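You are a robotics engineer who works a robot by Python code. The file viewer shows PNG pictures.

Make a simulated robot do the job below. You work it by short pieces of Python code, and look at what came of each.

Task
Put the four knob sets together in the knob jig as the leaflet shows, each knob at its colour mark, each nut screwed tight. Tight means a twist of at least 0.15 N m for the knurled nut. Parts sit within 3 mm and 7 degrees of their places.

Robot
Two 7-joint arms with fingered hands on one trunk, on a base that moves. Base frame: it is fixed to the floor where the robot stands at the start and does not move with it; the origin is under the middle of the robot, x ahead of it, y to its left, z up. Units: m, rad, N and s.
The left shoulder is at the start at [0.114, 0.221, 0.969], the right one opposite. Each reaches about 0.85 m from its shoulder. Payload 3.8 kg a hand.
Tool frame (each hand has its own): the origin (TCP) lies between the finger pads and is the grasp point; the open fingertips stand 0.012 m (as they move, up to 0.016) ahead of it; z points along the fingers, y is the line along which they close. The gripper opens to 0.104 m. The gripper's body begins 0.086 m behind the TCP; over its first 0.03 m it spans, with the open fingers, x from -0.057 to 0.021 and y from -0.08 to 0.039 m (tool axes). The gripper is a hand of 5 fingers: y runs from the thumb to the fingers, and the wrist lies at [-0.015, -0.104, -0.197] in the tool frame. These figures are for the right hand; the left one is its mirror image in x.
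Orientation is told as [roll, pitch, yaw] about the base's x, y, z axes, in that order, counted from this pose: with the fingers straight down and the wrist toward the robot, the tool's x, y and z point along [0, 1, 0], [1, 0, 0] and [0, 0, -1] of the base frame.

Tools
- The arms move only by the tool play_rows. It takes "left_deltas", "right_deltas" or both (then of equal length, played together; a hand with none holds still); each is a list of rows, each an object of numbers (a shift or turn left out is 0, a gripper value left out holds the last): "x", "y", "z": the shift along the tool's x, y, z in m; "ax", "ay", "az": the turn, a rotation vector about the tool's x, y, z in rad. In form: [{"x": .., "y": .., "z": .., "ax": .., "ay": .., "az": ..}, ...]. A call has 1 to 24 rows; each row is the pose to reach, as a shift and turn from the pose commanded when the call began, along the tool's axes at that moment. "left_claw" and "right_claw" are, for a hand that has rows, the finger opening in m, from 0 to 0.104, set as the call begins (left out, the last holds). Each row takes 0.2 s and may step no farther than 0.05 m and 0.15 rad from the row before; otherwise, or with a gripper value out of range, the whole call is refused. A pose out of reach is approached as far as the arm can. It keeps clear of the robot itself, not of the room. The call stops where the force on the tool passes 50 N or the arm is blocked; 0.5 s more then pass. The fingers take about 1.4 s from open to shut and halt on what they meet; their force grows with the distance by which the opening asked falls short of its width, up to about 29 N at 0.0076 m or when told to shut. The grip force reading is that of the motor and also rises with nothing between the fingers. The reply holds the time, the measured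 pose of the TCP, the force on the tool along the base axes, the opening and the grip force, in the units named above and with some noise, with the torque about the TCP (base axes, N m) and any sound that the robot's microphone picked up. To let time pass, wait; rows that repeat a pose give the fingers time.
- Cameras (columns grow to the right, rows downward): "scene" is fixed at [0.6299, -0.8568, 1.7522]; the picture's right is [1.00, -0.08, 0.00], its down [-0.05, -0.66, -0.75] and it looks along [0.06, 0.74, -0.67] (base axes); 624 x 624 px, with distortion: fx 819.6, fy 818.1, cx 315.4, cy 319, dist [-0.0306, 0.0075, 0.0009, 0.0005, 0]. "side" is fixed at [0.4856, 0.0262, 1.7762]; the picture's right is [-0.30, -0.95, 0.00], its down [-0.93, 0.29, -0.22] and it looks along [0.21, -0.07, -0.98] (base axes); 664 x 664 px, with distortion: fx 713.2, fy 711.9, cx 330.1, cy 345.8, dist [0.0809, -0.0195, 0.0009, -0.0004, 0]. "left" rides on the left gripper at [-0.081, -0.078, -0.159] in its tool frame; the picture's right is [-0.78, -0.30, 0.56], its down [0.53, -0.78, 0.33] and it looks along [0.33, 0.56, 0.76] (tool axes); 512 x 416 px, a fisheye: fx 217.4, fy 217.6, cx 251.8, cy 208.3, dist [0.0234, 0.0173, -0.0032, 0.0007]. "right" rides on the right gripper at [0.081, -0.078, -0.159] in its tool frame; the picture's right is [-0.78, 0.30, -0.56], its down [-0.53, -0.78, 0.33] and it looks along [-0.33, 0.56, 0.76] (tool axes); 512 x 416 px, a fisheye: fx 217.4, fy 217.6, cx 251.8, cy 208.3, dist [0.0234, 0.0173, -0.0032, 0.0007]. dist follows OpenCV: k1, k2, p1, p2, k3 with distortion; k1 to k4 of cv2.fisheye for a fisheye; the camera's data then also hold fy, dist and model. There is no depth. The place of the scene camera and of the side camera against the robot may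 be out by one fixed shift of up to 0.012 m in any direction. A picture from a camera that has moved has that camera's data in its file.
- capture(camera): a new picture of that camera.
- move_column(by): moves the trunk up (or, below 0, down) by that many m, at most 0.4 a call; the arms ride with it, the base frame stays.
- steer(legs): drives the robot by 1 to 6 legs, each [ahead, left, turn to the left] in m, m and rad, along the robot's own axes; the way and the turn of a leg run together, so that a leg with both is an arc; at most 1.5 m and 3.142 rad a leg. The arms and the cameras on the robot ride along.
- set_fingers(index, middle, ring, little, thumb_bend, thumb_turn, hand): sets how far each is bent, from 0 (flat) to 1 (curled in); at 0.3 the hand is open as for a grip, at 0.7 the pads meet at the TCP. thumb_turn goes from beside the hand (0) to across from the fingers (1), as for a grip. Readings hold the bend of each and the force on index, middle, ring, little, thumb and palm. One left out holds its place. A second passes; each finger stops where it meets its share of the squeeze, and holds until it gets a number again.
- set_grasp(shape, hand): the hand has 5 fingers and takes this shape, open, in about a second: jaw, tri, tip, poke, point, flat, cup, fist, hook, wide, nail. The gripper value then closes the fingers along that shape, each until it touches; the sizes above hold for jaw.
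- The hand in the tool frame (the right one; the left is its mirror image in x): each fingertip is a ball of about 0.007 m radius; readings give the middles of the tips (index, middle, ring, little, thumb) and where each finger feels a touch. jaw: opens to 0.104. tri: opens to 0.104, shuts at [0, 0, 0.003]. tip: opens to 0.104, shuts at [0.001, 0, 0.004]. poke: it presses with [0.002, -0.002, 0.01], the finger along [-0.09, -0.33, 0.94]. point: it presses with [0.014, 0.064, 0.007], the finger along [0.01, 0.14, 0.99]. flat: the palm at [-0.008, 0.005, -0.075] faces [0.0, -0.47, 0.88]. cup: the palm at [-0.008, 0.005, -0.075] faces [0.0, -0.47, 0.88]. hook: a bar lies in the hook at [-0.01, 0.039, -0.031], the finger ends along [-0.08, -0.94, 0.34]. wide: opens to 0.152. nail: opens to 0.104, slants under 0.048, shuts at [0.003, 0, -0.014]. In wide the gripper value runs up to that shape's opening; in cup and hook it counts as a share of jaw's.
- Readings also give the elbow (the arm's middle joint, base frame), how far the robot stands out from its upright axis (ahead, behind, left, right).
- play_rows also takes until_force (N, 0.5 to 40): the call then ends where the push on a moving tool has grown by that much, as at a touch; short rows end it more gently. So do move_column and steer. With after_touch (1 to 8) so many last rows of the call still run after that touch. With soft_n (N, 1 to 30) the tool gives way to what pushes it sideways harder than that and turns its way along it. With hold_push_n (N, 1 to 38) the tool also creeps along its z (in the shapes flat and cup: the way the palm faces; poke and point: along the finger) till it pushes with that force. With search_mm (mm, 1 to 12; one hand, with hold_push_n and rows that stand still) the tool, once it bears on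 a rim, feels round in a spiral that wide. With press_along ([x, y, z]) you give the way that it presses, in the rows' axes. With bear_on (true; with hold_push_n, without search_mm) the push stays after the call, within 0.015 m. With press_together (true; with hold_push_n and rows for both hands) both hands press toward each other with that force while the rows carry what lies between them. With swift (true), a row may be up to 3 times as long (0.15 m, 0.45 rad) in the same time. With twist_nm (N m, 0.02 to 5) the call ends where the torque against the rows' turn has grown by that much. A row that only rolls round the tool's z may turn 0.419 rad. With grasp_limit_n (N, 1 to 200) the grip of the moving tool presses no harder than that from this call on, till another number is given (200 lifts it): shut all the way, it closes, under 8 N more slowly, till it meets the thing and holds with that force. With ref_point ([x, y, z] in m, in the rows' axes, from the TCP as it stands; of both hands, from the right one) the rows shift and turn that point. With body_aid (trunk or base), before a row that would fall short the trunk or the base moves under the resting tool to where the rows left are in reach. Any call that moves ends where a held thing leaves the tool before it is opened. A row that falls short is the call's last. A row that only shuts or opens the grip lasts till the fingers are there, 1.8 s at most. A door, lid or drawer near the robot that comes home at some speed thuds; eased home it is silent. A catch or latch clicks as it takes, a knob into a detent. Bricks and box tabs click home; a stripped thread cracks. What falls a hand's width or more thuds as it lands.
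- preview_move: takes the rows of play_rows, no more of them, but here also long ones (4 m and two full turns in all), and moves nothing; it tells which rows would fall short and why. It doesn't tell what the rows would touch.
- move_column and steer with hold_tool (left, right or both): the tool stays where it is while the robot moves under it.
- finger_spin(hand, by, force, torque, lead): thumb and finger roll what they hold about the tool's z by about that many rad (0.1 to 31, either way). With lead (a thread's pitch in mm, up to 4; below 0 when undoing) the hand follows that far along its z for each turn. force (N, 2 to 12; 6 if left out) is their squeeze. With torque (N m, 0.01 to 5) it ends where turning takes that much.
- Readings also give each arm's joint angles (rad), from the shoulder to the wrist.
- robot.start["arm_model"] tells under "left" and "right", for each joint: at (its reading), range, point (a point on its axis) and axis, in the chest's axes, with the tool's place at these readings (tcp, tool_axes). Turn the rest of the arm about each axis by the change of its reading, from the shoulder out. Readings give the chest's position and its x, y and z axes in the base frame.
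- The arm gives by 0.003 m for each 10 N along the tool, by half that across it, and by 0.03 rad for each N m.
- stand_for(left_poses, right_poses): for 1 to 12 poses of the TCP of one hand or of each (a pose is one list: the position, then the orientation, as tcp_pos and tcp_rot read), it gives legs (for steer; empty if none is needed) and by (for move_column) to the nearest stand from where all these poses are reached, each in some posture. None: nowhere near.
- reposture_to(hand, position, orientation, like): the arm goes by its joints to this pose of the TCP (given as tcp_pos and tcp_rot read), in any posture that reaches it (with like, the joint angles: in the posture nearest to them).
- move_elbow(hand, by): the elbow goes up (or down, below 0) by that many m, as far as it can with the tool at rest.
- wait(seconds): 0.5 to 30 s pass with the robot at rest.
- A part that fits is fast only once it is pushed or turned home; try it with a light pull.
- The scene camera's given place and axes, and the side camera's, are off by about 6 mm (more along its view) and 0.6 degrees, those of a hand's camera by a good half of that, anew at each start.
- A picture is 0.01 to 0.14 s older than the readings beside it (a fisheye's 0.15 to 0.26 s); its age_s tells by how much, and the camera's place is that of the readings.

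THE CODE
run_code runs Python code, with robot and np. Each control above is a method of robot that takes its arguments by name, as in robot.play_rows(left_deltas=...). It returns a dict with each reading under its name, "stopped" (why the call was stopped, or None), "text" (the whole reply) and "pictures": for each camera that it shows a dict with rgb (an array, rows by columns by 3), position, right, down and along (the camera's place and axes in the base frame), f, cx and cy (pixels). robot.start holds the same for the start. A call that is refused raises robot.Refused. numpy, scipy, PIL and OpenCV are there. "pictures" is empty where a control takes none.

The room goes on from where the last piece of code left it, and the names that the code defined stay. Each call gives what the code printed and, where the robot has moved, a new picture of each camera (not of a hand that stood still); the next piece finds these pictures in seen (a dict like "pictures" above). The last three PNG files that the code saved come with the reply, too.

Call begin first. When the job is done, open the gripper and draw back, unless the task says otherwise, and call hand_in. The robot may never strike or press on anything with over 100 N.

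Request:
begin()

```text
The code runs in /workdir/runs/start0.
time_s: 0.0
left_tcp_pos: [0.5696, 0.2235, 1.1179]
left_tcp_rot: [-0.001, 0.001, -0.001]
left_force: [0.1, 0.2, 0.3]
left_moment: [-0.05, 0.02, -0.02]
left_width: 0.1036
left_finger_force: 0.1
left_shape: jaw
left_bend: [0.3, 0.3, 0.3, 0.3, 0.3, 0.97]
left_finger forces: [0.0, 0.0, 0.1, 0.1, 0.1, 0.0]
left_fingertips: [[-0.0057, 0.0577, 0.0034], [0.0113, 0.0593, 0.0046], [0.0288, 0.0598, -0.0003], [0.0428, 0.057, -0.0191], [0.0005, -0.0591, 0.0019]]
left_joint angles: [2.238, 0.702, -0.857, 1.504, 1.237, -2.011, 0.63]
left_elbow: [0.3369, 0.3939, 1.0549]
right_tcp_pos: [0.523, -0.2429, 1.0505]
right_tcp_rot: [-0.001, -0.001, 0.0]
right_force: [-0.5, -0.8, -0.1]
right_moment: [0.05, -0.03, 0.03]
right_width: 0.1037
right_finger_force: 0.0
right_shape: jaw
right_bend: [0.3, 0.3, 0.3, 0.3, 0.3, 0.97]
right_finger forces: [0.0, 0.0, 0.1, 0.0, 0.0, 0.1]
right_fingertips: [[0.0064, 0.0582, 0.0035], [-0.0117, 0.0596, 0.0049], [-0.0283, 0.058, -0.0005], [-0.0436, 0.0569, -0.0192], [0.0, -0.0589, 0.0014]]
right_joint angles: [1.984, 0.918, -0.702, 1.881, -1.827, 2.007, -2.395]
right_elbow: [0.3079, -0.4438, 0.9966]
trunk travel left (down, up): [-0.075, 0.381]
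robot x, y, heading: [-0.0002, 0.0034, 0.003]
stands out: [0.646, 0.316, 0.472, 0.521]
chest position: [0.0768, 0.0016, 0.9835]
chest axes: [[0.9294, 0.0, -0.369], [0.0, 1.0, 0.0], [0.369, 0.0, 0.9294]]
at 0 s; pictures: scene, right, left, side
```

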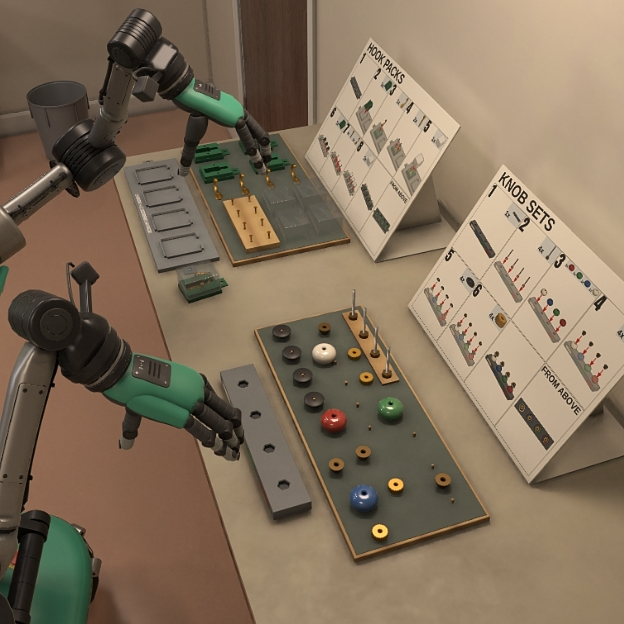

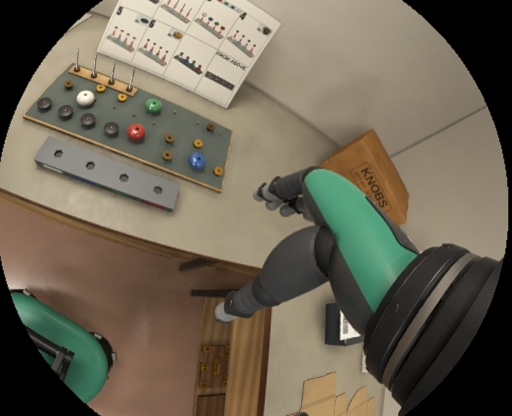

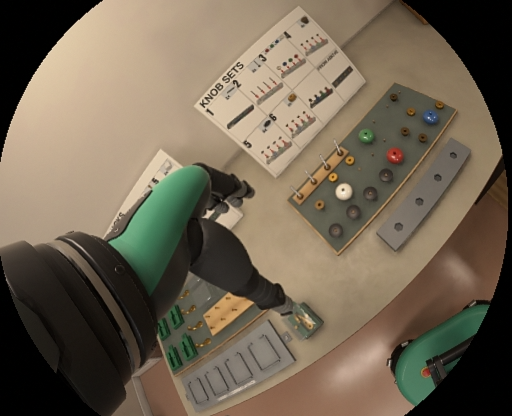

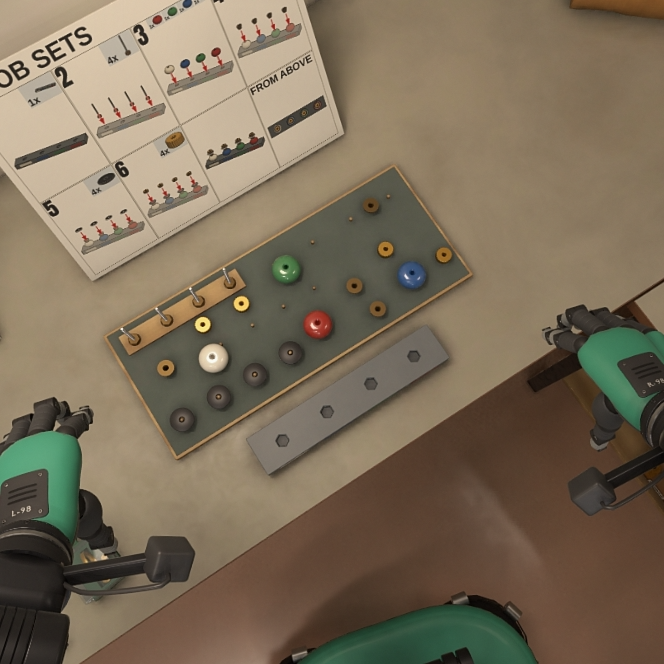

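```python
import cv2, json
from PIL import Image
print(robot.start.keys())
for k,v in robot.start['pictures'].items():
    print(k,{a:(b if a!='rgb' else b.shape) for a,b in v.items()})
print(robot.start['arm_model'])
def crop(p,x0,y0,x1,y1,s,name):
    im=p['rgb'][y0:y1,x0:x1]
    im=cv2.resize(im,None,fx=s,fy=s,interpolation=cv2.INTER_CUBIC)
    Image.fromarray(im).save(name)
P=robot.start['pictures']
crop(P['side'],0,0,360,290,4,'a.png')
crop(P['side'],90,150,490,490,3,'b.png')
crop(P['scene'],400,150,624,490,4,'c.png')
print([m for m in dir(robot) if not m.startswith('_')])
```

```text
dict_keys(['stopped', 'text', 'time_s', 'left_tcp_pos', 'left_tcp_rot', 'left_force', 'left_moment', 'left_width', 'left_finger_force', 'left_shape', 'left_bend', 'left_finger forces', 'left_fingertips', 'left_joint angles', 'left_elbow', 'right_tcp_pos', 'right_tcp_rot', 'right_force', 'right_moment', 'right_width', 'right_finger_force', 'right_shape', 'right_bend', 'right_finger forces', 'right_fingertips', 'right_joint angles', 'right_elbow', 'trunk travel left (down, up)', 'robot x, y, heading', 'stands out', 'chest position', 'chest axes', 'pictures', 'arm_model'])
scene {'position': array([ 0.6299, -0.8568,  1.7522]), 'right': array([ 0.9969, -0.0786,  0.    ]), 'down': array([-0.0524, -0.664 , -0.7459]), 'along': array([ 0.0586,  0.7436, -0.6661]), 'f': 819.6, 'cx': 315.4, 'cy': 319.0, 'fy': 818.1, 'dist': array([-0.0306,  0.0075,  0.0009,  0.0005,  0.    ]), 'model': 'radial', 'age_s': 0.019, 'rgb': (624, 624, 3)}
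right {'position': array([ 0.4436, -0.162 ,  1.2087]), 'right': array([ 0.2967, -0.776 ,  0.5566]), 'down': array([-0.7766, -0.5352, -0.3323]), 'along': array([ 0.5558, -0.3337, -0.7614]), 'f': 217.4, 'cx': 251.8, 'cy': 208.3, 'fy': 217.6, 'dist': array([ 0.0234,  0.0173, -0.0032,  0.0007]), 'model': 'fisheye', 'age_s': 0.197, 'rgb': (416, 512, 3)}
left {'position': array([0.4919, 0.1424, 1.2773]), 'right': array([-0.2942, -0.7768, -0.5568]), 'down': array([-0.778 ,  0.533 , -0.3326]), 'along': array([ 0.5551,  0.3353, -0.7612]), 'f': 217.4, 'cx': 251.8, 'cy': 208.3, 'fy': 217.6, 'dist': array([ 0.0234,  0.0173, -0.0032,  0.0007]), 'model': 'fisheye', 'age_s': 0.213, 'rgb': (416, 512, 3)}
side {'position': array([0.4856, 0.0262, 1.7762]), 'right': array([-0.2997, -0.954 ,  0.    ]), 'down': array([-0.9309,  0.2925, -0.2188]), 'along': array([ 0.2087, -0.0656, -0.9758]), 'f': 713.2, 'cx': 330.1, 'cy': 345.8, 'fy': 711.9, 'dist': array([ 0.0809, -0.0195,  0.0009, -0.0004,  0.    ]), 'model': 'radial', 'age_s': 0.03, 'rgb': (664, 664, 3)}
{'left': {'at': [2.23734, 0.7018, -0.85643, 1.505, 1.23814, -2.0101, 0.63006], 'range': [[-1.15192, 2.96706], [-0.40143, 2.56563], [-2.56563, 2.56563], [0.03491, 2.51327], [-2.86234, 2.86234], [-2.00713, 2.00713], [-3.00197, 3.00197]], 'point': [[0.0395, 0.1521, 0.0001], [0.0395, 0.2211, 0.0001], [0.0921, 0.2777, 0.0415], [0.2141, 0.3926, 0.1622], [0.2337, 0.3568, 0.2634], [0.2376, 0.2378, 0.452], [0.2846, 0.2379, 0.4234]], 'axis': [[0.0, -1.0, 0.0], [-0.6186, 0.0, 0.7857], [-0.6001, -0.6456, -0.4724], [0.7996, -0.5003, -0.332], [-0.0175, 0.5333, -0.8458], [-0.3062, -0.8081, -0.5032], [-0.854, -0.0004, 0.5203]], 'slides': [False, False, False, False, False, False, False], 'tcp': [0.4075, 0.2229, 0.3072], 'tool_axes': [[-0.0005, 1.0, 0.0],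 [0.9295, 0.0004, 0.3689], [0.3689, 0.0002, -0.9295]]}, 'right': {'at': [1.98461, 0.91822, -0.70162, 1.88112, -1.82666, 2.00748, -2.39459], 'range': [[-1.15192, 2.96706], [-0.40143, 2.56563], [-2.56563, 2.56563], [0.03491, 2.51327], [-2.86234, 2.86234], [-2.00713, 2.00713], [-3.00197, 3.00197]], 'point': [[0.0395, -0.1521, 0.0001], [0.0395, -0.2211, 0.0001], [0.0882, -0.2907, 0.0216], [0.2067, -0.4415, 0.0983], [0.2222, -0.3957, 0.196], [0.2188, -0.2584, 0.3717], [0.2657, -0.2584, 0.3431]], 'axis': [[0.0, -1.0, 0.0], [0.4025, 0.0, -0.9154], [0.5558, -0.7946, 0.2444], [-0.8153, -0.4637, 0.3467], [-0.0153, 0.6158, 0.7877], [-0.3536, 0.7336, -0.5804], [0.854, 0.0, -0.5203]], 'slides': [False, False, False, False, False, False, False], 'tcp': [0.3886, -0.2434, 0.2269], 'tool_axes': [[-0.0001, 1.0, -0.0001], [0.9295, 0.0001, 0.3689], [0.3689, -0.0001, -0.9295]]}}
['Refused', 'start']
at 0 s; pictures: a.png, b.png, c.png
```

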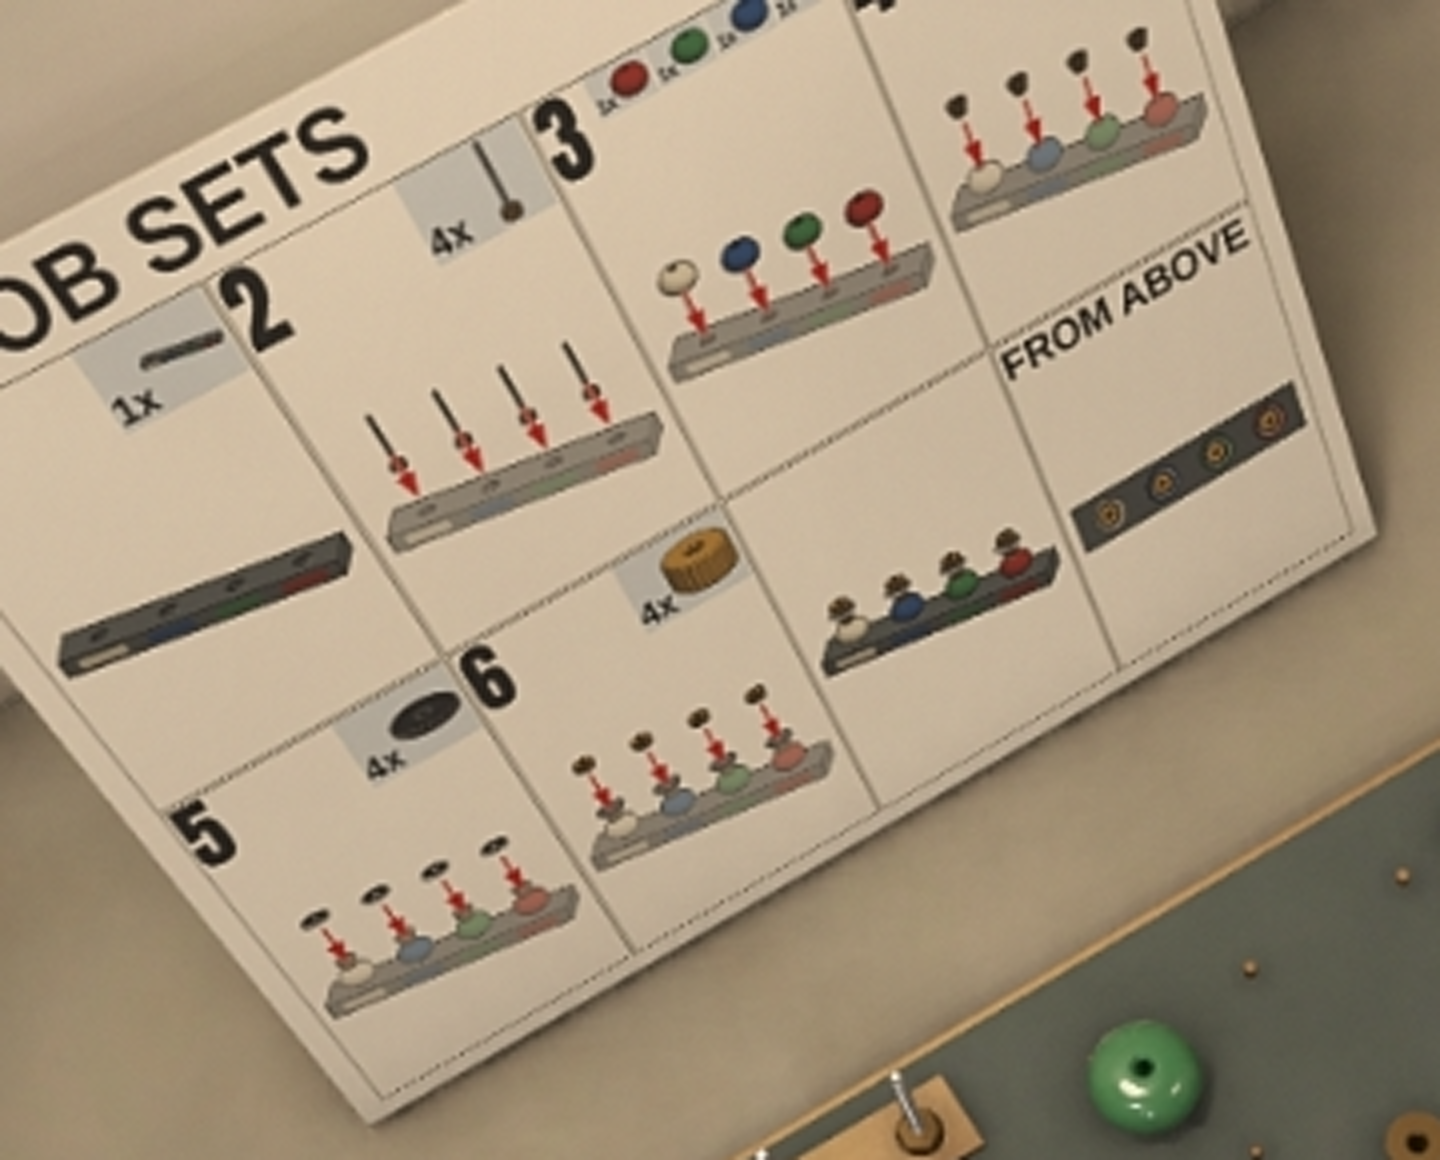

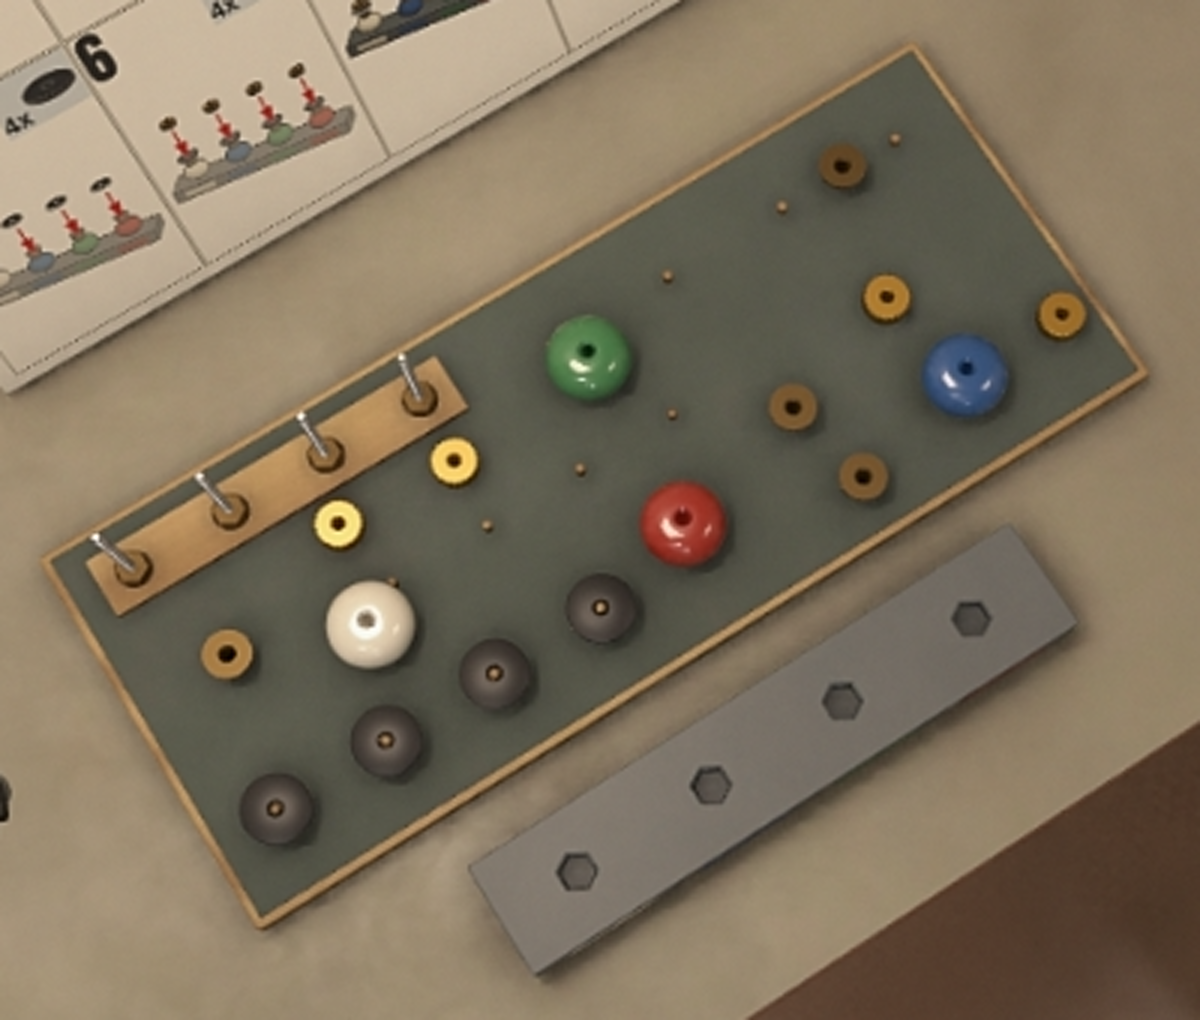

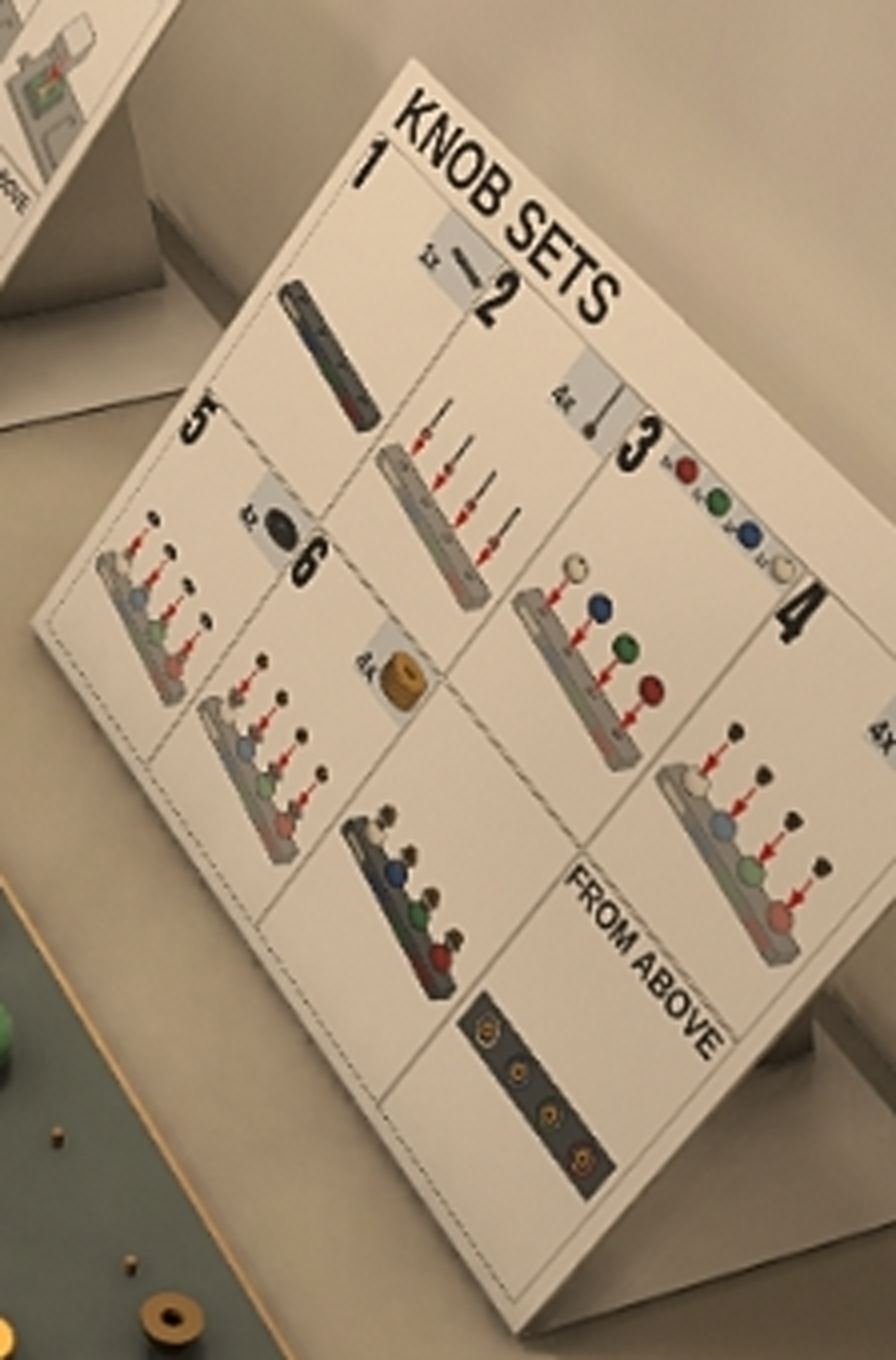

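```python
crop(P['scene'],210,280,500,570,4,'a.png')
crop(P['right'],10,0,290,220,5,'b.png')
crop(P['left'],190,0,480,260,5,'c.png')
import time
```

```text
at 0 s; pictures: a.png, b.png, c.png
```

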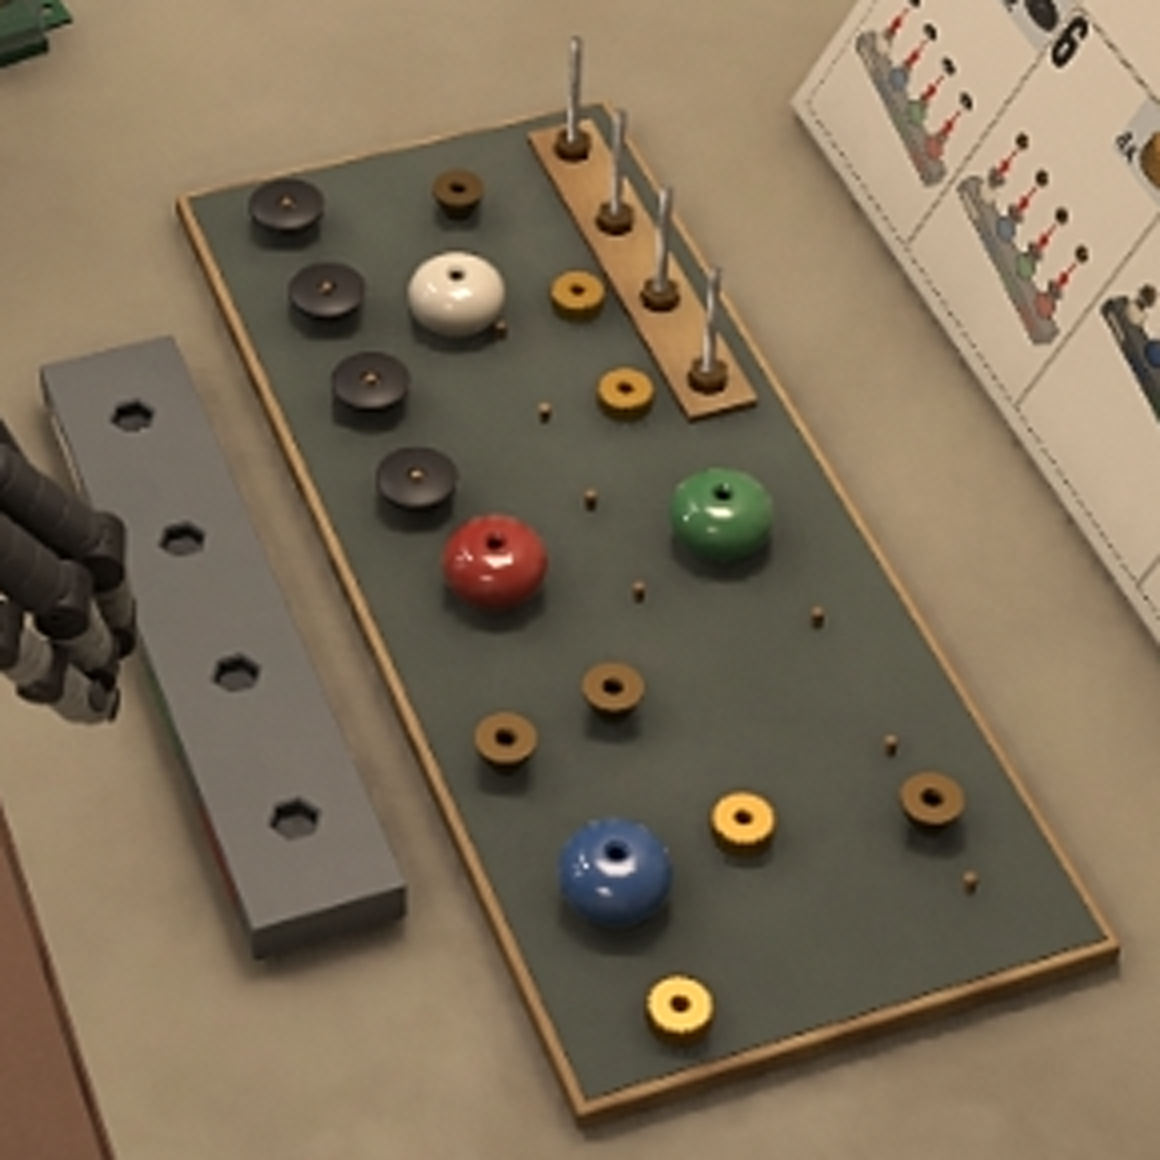

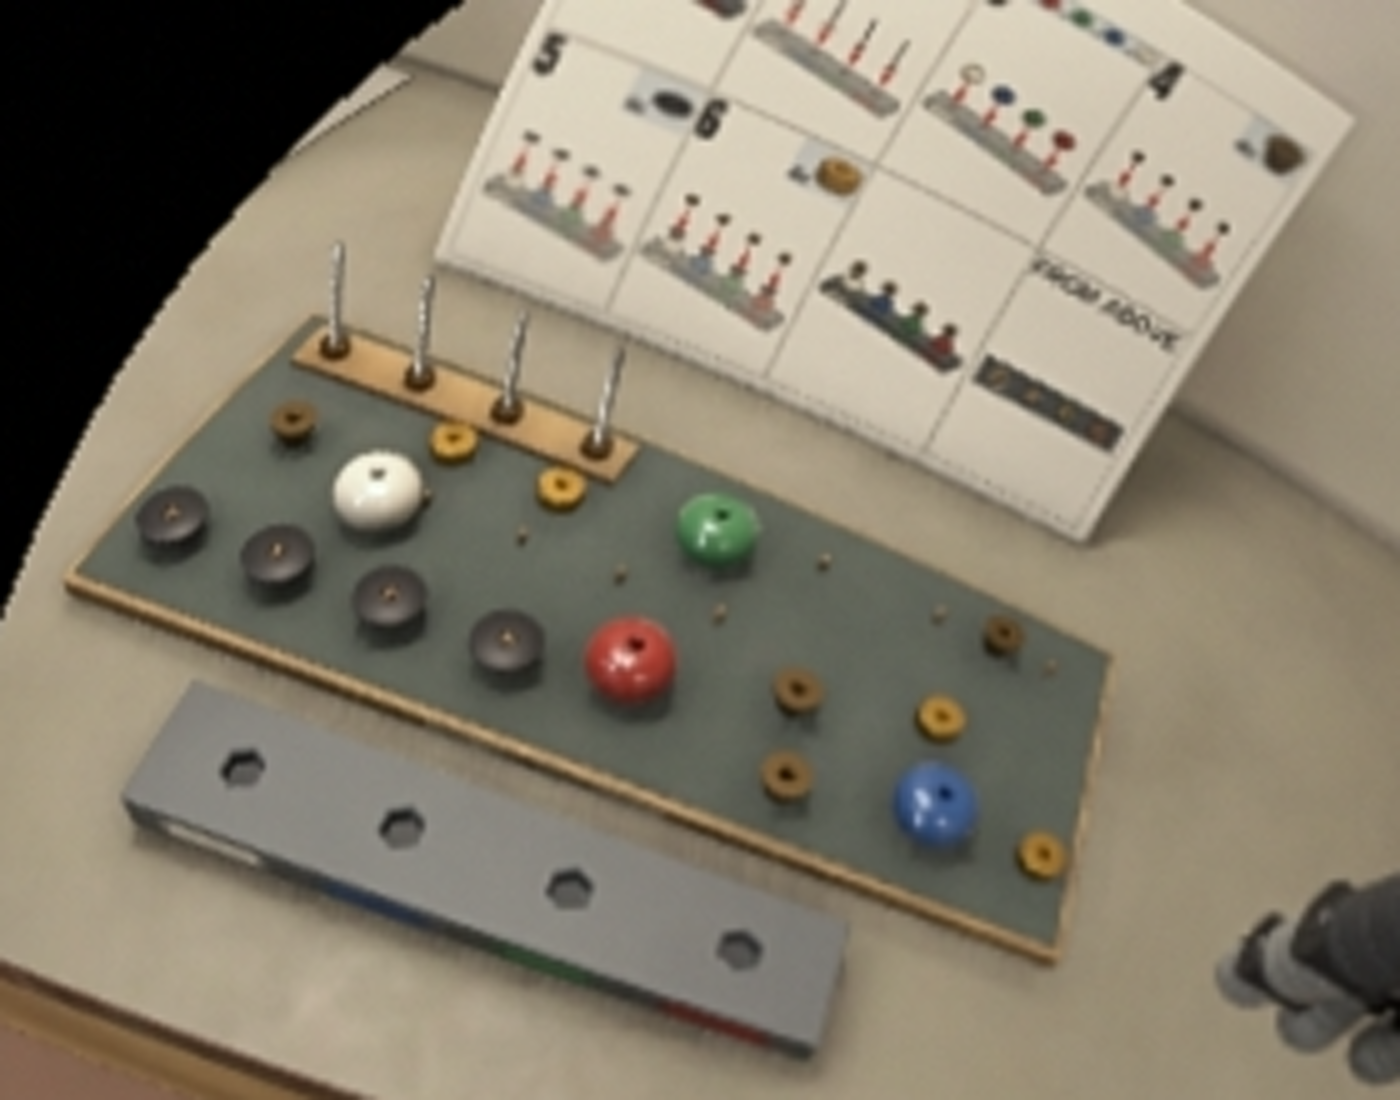

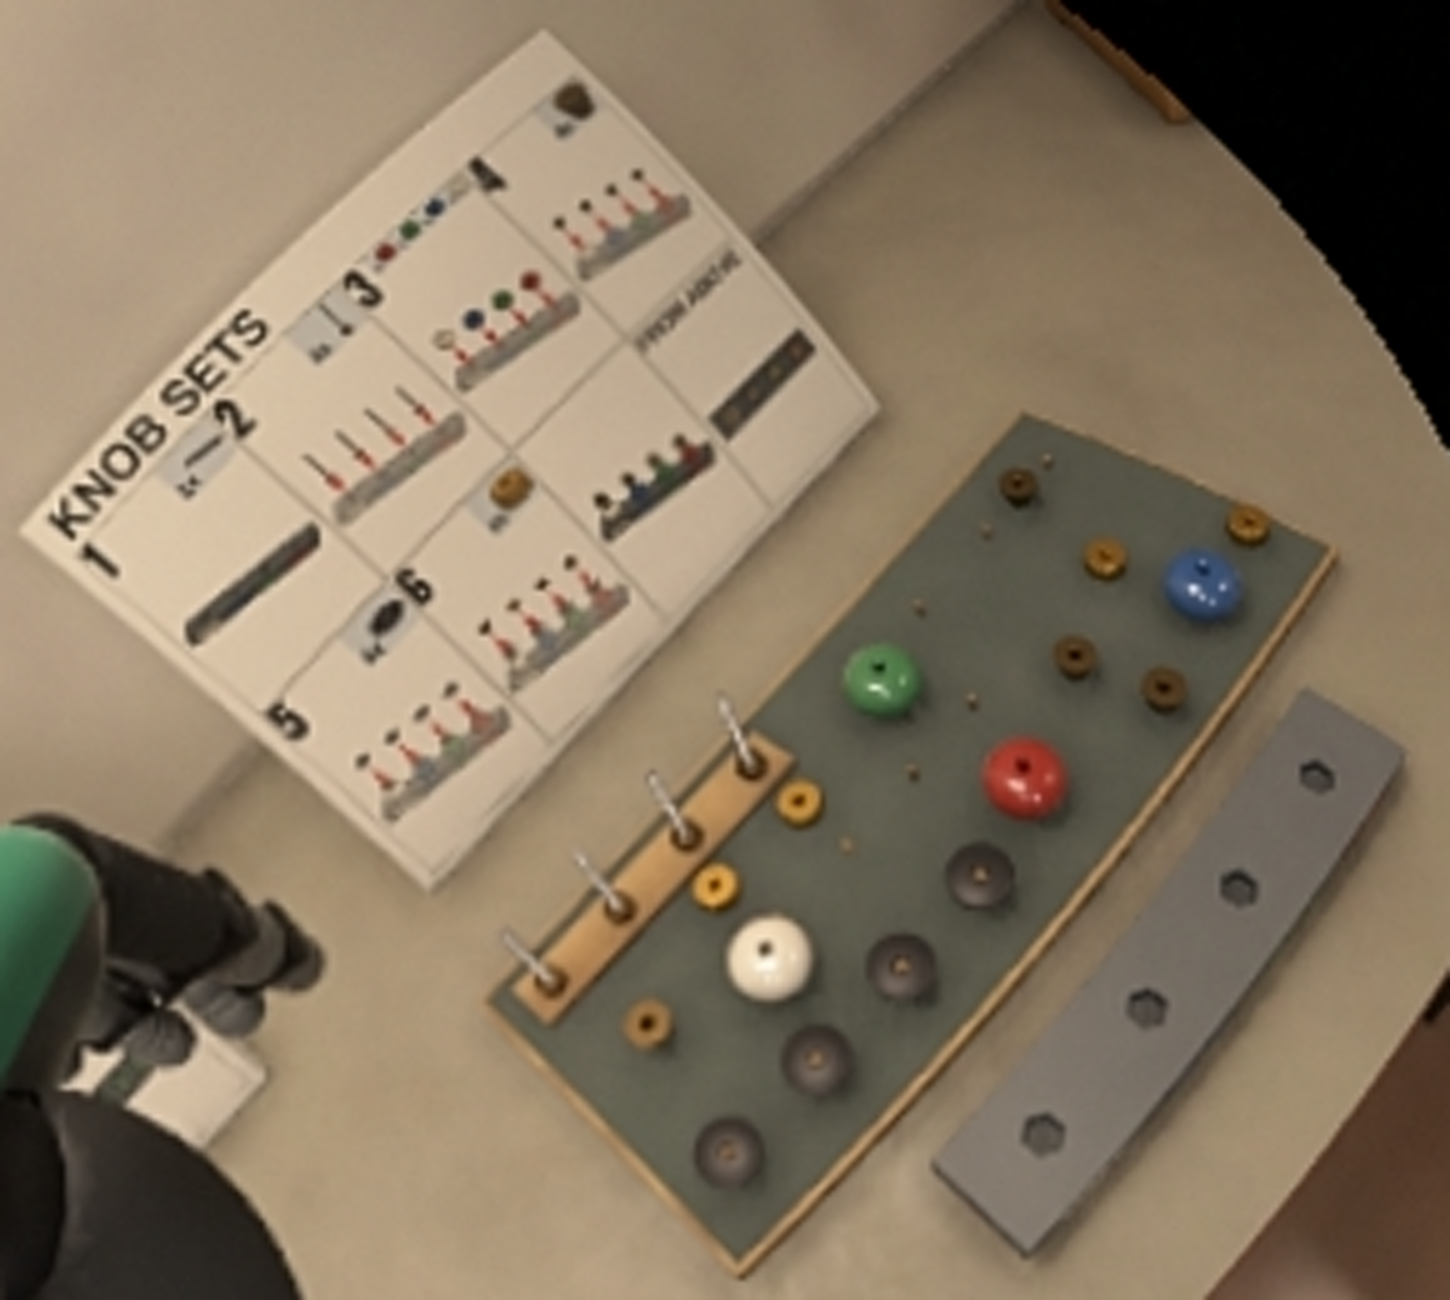

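```python
from scipy.spatial.transform import Rotation as Rot
from scipy.optimize import least_squares
np.set_printoptions(precision=4,suppress=True,linewidth=160)
R0=np.array([[0,1,0],[1,0,0],[0,0,-1.]]).T
def rpy2R(r): return Rot.from_euler('xyz',r).as_matrix()@R0
def R2rpy(R): return Rot.from_matrix(R@R0.T).as_euler('xyz')
def camRt(p,corr=None):
    R=np.array([p['right'],p['down'],p['along']],float).T
    U,_,V=np.linalg.svd(R); R=U@V
    t=np.array(p['position'],float)
    if corr is not None:
        t=t+R@corr[:3]; R=R@Rot.from_rotvec(corr[3:6]).as_matrix()
    return R,t
def proj(p,X,corr=None):
    R,t=camRt(p,corr); X=np.asarray(X,float); Y=(X-t)@R
    x=Y[...,0];y=Y[...,1];z=Y[...,2];d=p['dist']
    if p['model']=='fisheye':
        r=np.hypot(x,y)+1e-12; th=np.arctan2(r,z)
        td=th*(1+d[0]*th**2+d[1]*th**4+d[2]*th**6+d[3]*th**8)
        u=td*x/r;v=td*y/r
    else:
        a=x/z;b=y/z;r2=a*a+b*b;k=1+d[0]*r2+d[1]*r2**2+d[4]*r2**3
        u=a*k+2*d[2]*a*b+d[3]*(r2+2*a*a); v=b*k+d[2]*(r2+2*b*b)+2*d[3]*a*b
    return np.stack([p['f']*u+p['cx'],p['fy']*v+p['cy']],-1)
def ray(p,uv,corr=None):
    R,t=camRt(p,corr);K=np.array([[p['f'],0,p['cx']],[0,p['fy'],p['cy']],[0,0,1]])
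    uv=np.array(uv,float).reshape(-1,1,2)
    if p['model']=='fisheye': n=cv2.fisheye.undistortPoints(uv,K,np.array(p['dist']))
    else: n=cv2.undistortPoints(uv,K,np.array(p['dist']))
    n=n.reshape(-1,2); d=np.c_[n,np.ones(len(n))]@R.T; d/=np.linalg.norm(d,axis=1)[:,None]
    return t,d
def onz(p,uv,z,corr=None):
    t,d=ray(p,uv,corr); X=t+d*((z-t[2])/d[:,2])[:,None]
    return X[0] if len(X)==1 else X
names='H1 H2 H3 H4 B1 B2 B3 B4 Kw Kr Kg Kb S1 S2 S3 S4 N1 N2 N3 N4 D1 D2 D3 D4'.split()
def unc(L,x0,y0,s): return (np.array(L,float).reshape(-1,2)+.5)/s-.5+[x0,y0]
O={}
O['side']=unc([577,872,711,785,842,701,971,618,97,539,200,479,302,417,402,358,366,620,682,516,587,351,966,368,227,654,793,407,863,477,842,166,338,523,454,460,887,297,1062,314,276,808,386,740,494,673,601,607],90,150,3)
O['scene']=unc([132,415,182,538,236,672,295,817,576,40,620,112,667,190,716,270,456,274,495,542,722,492,617,851,457,188,612,686,505,737,931,797,577,290,625,388,743,817,680,1003,287,202,326,287,370,378,416,474],210,280,4)
O['right']=unc([243,767,402,827,570,888,739,949,338,245,429,279,524,315,621,350,377,473,636,644,722,514,946,793,293,418,799,689,787,774,1003,635,453,438,561,485,942,716,1043,854,171,511,277,551,390,594,508,638],10,0,5)
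O['left']=unc([1043,1134,1146,1008,1239,887,1317,775,507,933,578,855,652,775,723,698,765,948,1022,766,879,666,1203,569,647,1023,1075,656,1164,688,1017,484,714,886,799,801,1105,557,1248,522,728,1153,815,1059,901,965,981,874],190,0,5)
cams=['side','scene','right','left']
X0=onz(P['side'],O['side'],0.8)
def res(v):
    C=v[:24].reshape(4,6);X=v[24:].reshape(-1,3);r=[]
    for i,c in enumerate(cams):
        r.append(((proj(P[c],X,C[i])-O[c])/0.3).ravel())
        s=[.009]*3+[.008]*3 if i<2 else [.003]*3+[.005]*3
        r.append(C[i]/s)
    return np.concatenate(r)
s=least_squares(res,np.r_[np.zeros(24),X0.ravel()])
C=s.x[:24].reshape(4,6);X=s.x[24:].reshape(-1,3)
print(C, np.sqrt(np.mean(s.fun**2)))
PT=dict(zip(names,X))
for n in names: print(n,PT[n])
CORR=dict(zip(cams,C))
```

```text
[[ 0.0023 -0.0028  0.0083 -0.0082 -0.0024 -0.0003]
 [-0.0012 -0.0047  0.0031  0.0081 -0.0025 -0.0035]
 [ 0.0013  0.0004  0.0042 -0.0036  0.0085 -0.0008]
 [-0.0029  0.0023 -0.0032 -0.0002 -0.0015  0.0012]] 0.46665688588776083
H1 [0.5824 0.0623 0.8201]
H2 [ 0.601  -0.0052  0.8206]
H3 [ 0.6194 -0.0726  0.8212]
H4 [ 0.638  -0.1398  0.8213]
B1 [0.7738 0.2141 0.8767]
B2 [0.7868 0.1664 0.8763]
B3 [0.8004 0.1175 0.8762]
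B4 [0.8131 0.0689 0.8773]
Kw [0.7159 0.1193 0.8342]
Kr [ 0.7188 -0.0285  0.8347]
Kg [ 0.8065 -0.0102  0.8357]
Kb [ 0.747  -0.173   0.8352]
S1 [0.7219 0.1835 0.8238]
S2 [ 0.7554 -0.093   0.8255]
S3 [ 0.7143 -0.1133  0.8255]
S4 [ 0.8612 -0.1509  0.825 ]
N1 [0.7664 0.1211 0.82  ]
N2 [0.7792 0.0626 0.8205]
N3 [ 0.7946 -0.1515  0.8211]
N4 [ 0.7623 -0.2262  0.8213]
D1 [0.6487 0.1807 0.8229]
D2 [0.6631 0.1266 0.8235]
D3 [0.6777 0.0723 0.8237]
D4 [0.6921 0.018  0.8246]
at 0 s; pictures: none, as the robot has not moved
```

```python
yaw=np.radians(15.4)
rp=[list(PT[n]+[0,0,dz])+[0,0,yaw] for n,dz in [('H1',.0),('H4',0),('B1',0),('B4',0),('S4',0),('N4',0),('D1',0),('H1',.12),('H4',.12),('B1',.08),('S4',.12)]]
rp=[[float(a) for a in p] for p in rp]
r=robot.stand_for(right_poses=rp); print(r['text'])
r=robot.stand_for(left_poses=rp); print(r['text'])
r=robot.stand_for(right_poses=[rp[i] for i in (0,1,4,5,7,8,10)],left_poses=[rp[i] for i in (0,1,2,3,6,7,8,9)]); print(r['text'])
# table edge
print(onz(P['side'],[[100,652],[340,490],[540,362]],0.80,CORR['side']))
print('base front',onz(P['side'],[[460,598],[330,645],[520,612]],0.2,CORR['side']))
print('tray',onz(P['side'],unc([45,562,912,45,1146,372,262,925],90,150,3),0.812,CORR['side']))
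print('leaflet',onz(P['side'],[[93,280],[343,133]],0.805,CORR['side']))
print('jig',onz(P['side'],unc([470,868,1009,527,1076,621,537,972],90,150,3),0.821,CORR['side']))
def tri(obs):
    A=np.zeros((3,3));b=np.zeros(3)
    for p,uv,c in obs:
        t,d=ray(p,uv,c);d=d[0];M=np.eye(3)-np.outer(d,d);A+=M;b+=M@t
    return np.linalg.solve(A,b)
print('leaf top left',tri([(P['scene'],[503,165],CORR['scene']),(P['left'],unc([22,530],190,0,5),CORR['left'])]))
print('leaf top right',tri([(P['right'],unc([1353,120],10,0,5),CORR['right']),(P['left'],unc([545,32],190,0,5),CORR['left'])]))
print('leaf bot right',tri([(P['right'],unc([1088,541],10,0,5),CORR['right']),(P['left'],unc([880,408],190,0,5),CORR['left']),(P['side'],[343.5,133],CORR['side'])]))
```

```text
legs: [[0.225, 0.075, 0.0]]
by: 0.1
legs: [[0.15, -0.3, 0.0], [0.0, 0.0, -0.262]]
by: 0.1
legs: [[0.225, 0.0, 0.0]]
by: 0.1
[[ 0.4018  0.353   0.8   ]
 [ 0.4983  0.0084  0.8   ]
 [ 0.5813 -0.3059  0.8   ]]
base front [[ 0.2235 -0.1716  0.2   ]
 [ 0.2173  0.1117  0.2   ]
 [ 0.1629 -0.2795  0.2   ]]
tray [[ 0.7908  0.2531  0.812 ]
 [ 0.9151 -0.2047  0.812 ]
 [ 0.7262 -0.2566  0.812 ]
 [ 0.6025  0.2012  0.812 ]]
leaflet [[ 0.8776  0.2507  0.805 ]
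 [ 0.988  -0.1512  0.805 ]]
jig [[ 0.5978  0.1067  0.821 ]
 [ 0.6731 -0.1699  0.821 ]
 [ 0.6227 -0.1844  0.821 ]
 [ 0.5458  0.0912  0.821 ]]
leaf top left [1.0218 0.2905 1.0635]
leaf top right [ 1.1304 -0.1106  1.0645]
leaf bot right [ 0.988  -0.1523  0.807 ]
at 0 s; pictures: scene, side
```

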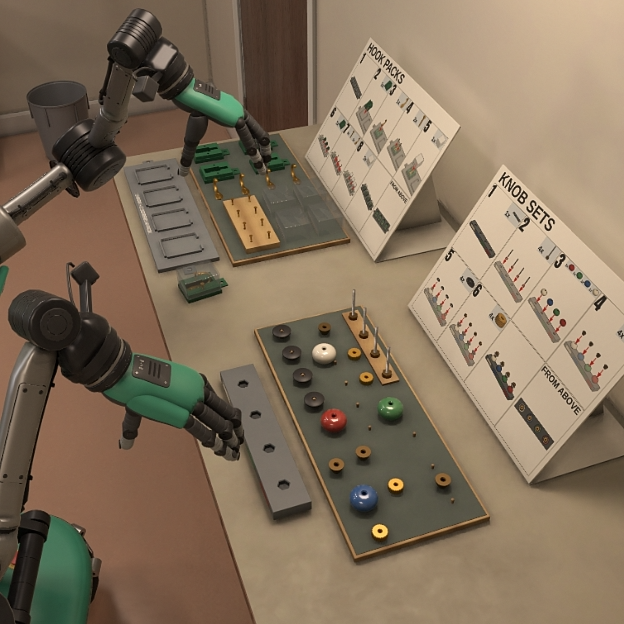

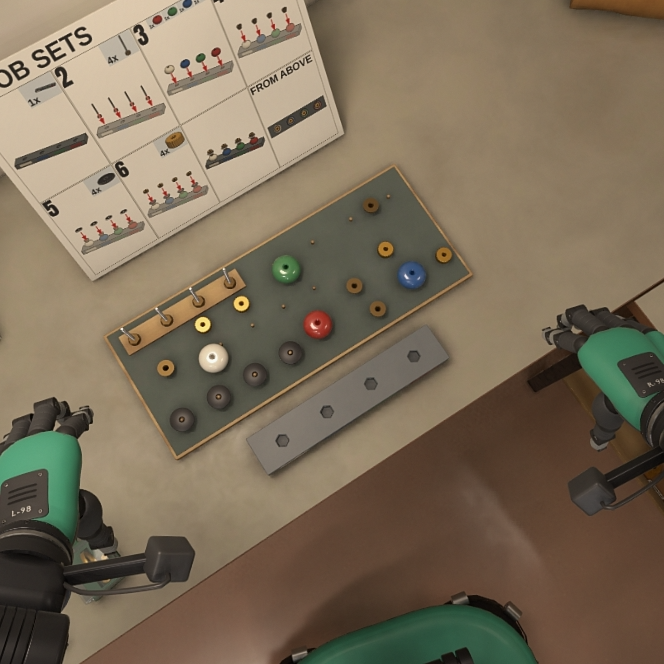

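```python
AM=robot.start['arm_model']
def fk_chest(h,q):
    m=AM[h];R=np.eye(3);t=np.zeros(3);pts=[];axs=[]
    for i in range(7):
        a=np.array(m['axis'][i]);a=a/np.linalg.norm(a);p=np.array(m['point'][i])
        pts.append(R@p+t);axs.append(R@a)
        Ri=Rot.from_rotvec(a*(q[i]-m['at'][i])).as_matrix()
        t=R@(p-Ri@p)+t;R=R@Ri
    return R@np.array(m['tcp'])+t,R@np.array(m['tool_axes']).T,np.array(pts),np.array(axs)
def fk(h,q,cp,cR):
    p,R,pts,ax=fk_chest(h,q);return cR@p+cp,cR@R,pts@cR.T+cp,ax@cR.T
LAST=[robot.start]
def st(): return LAST[0]
def chest(): return np.array(st()['chest position']),np.array(st()['chest axes']).T
def show(r,h=None):
    s='t=%.1f stopped=%s'%(r['time_s'],r['stopped'])
    for k in ([h] if h else ['left','right']):
        s+='\n %s pos %s rot %s F %s M %s w %.4f gf %.1f ff %s q %s'%(k,np.array(r[k+'_tcp_pos']),np.array(r[k+'_tcp_rot']),r[k+'_force'],r[k+'_moment'],r[k+'_width'],r[k+'_finger_force'],r[k+'_finger forces'],np.round(r[k+'_joint angles'],2))
    print(s)
def call(name,**kw):
    r=getattr(robot,name)(**kw)
    if 'right_tcp_pos' in r: LAST[0]=r
    return r
r=call('move_column',by=0.12);print(r['text'])
cp,cR=chest()
for h in ('left','right'):
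    p,R,_,_=fk(h,r[h+'_joint angles'],cp,cR);print(p,R2rpy(R))
print('right furniture',onz(P['side'],[[560,370],[600,450],[664,490],[664,285],[530,385]],0.8,CORR['side']))
print(onz(P['right'],[[270,280],[265,400],[205,265],[200,400]],0.8),onz(P['right'],[[205,265],[200,400],[192,292]],0.2))
```

```text
time_s: 2.1
left_tcp_pos: [0.5711, 0.223, 1.2362]
left_tcp_rot: [-0.004, 0.003, 0.002]
left_force: [0.8, 0.4, -0.1]
left_moment: [-0.01, 0.02, -0.01]
left_width: 0.1036
left_finger_force: 0.0
left_shape: jaw
left_bend: [0.3, 0.3, 0.3, 0.3, 0.3, 0.97]
left_finger forces: [0.0, 0.0, 0.0, 0.0, 0.1, 0.0]
left_fingertips: [[-0.0057, 0.0577, 0.0034], [0.0113, 0.0593, 0.0046], [0.0288, 0.0598, -0.0003], [0.0428, 0.057, -0.0191], [0.0005, -0.0591, 0.0019]]
left_joint angles: [1.883, 0.546, -0.675, 1.368, 0.967, -2.009, 0.483]
left_elbow: [0.3153, 0.3562, 1.1653]
right_tcp_pos: [0.5248, -0.2425, 1.1685]
right_tcp_rot: [-0.001, 0.001, 0.002]
right_force: [0.9, 0.0, 0.7]
right_moment: [0.0, 0.01, 0.01]
right_width: 0.1037
right_finger_force: 0.1
right_shape: jaw
right_bend: [0.3, 0.3, 0.3, 0.3, 0.3, 0.97]
right_finger forces: [0.0, 0.1, 0.0, 0.0, 0.0, 0.0]
right_fingertips: [[0.0064, 0.0582, 0.0035], [-0.0117, 0.0596, 0.0049], [-0.0283, 0.058, -0.0005], [-0.0436, 0.0569, -0.0192], [0.0, -0.0589, 0.0014]]
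right_joint angles: [1.827, 0.913, -0.873, 1.763, -1.869, 1.847, -2.456]
right_elbow: [0.2565, -0.4382, 1.1411]
trunk travel left (down, up): [-0.195, 0.261]
robot x, y, heading: [-0.0001, 0.0034, 0.003]
stands out: [0.648, 0.316, 0.436, 0.517]
chest position: [0.0248, 0.0001, 1.1186]
chest axes: [[0.9829, 0.0, -0.184], [0.0, 1.0, 0.0], [0.184, 0.0, 0.9829]]
[0.572  0.2223 1.2371] [-0.003  0.005 -0.001]
[ 0.5244 -0.2432  1.1694] [-0.0013  0.0045  0.0022]
right furniture [[ 0.5628 -0.3276  0.8   ]
 [ 0.4464 -0.3378  0.8   ]
 [ 0.3746 -0.3963  0.8   ]
 [ 0.6331 -0.5069  0.8   ]
 [ 0.5554 -0.2815  0.8   ]]
[[ 0.5999 -0.4507  0.8   ]
 [ 0.3242 -0.539   0.8   ]
 [ 0.5608 -0.2898  0.8   ]
 [ 0.3024 -0.3825  0.8   ]] [[ 0.7329 -0.4775  0.2   ]
 [ 0.0952 -0.7061  0.2   ]
 [ 0.5832 -0.4708  0.2   ]]
at 2 s; pictures: scene, right, left, side
```

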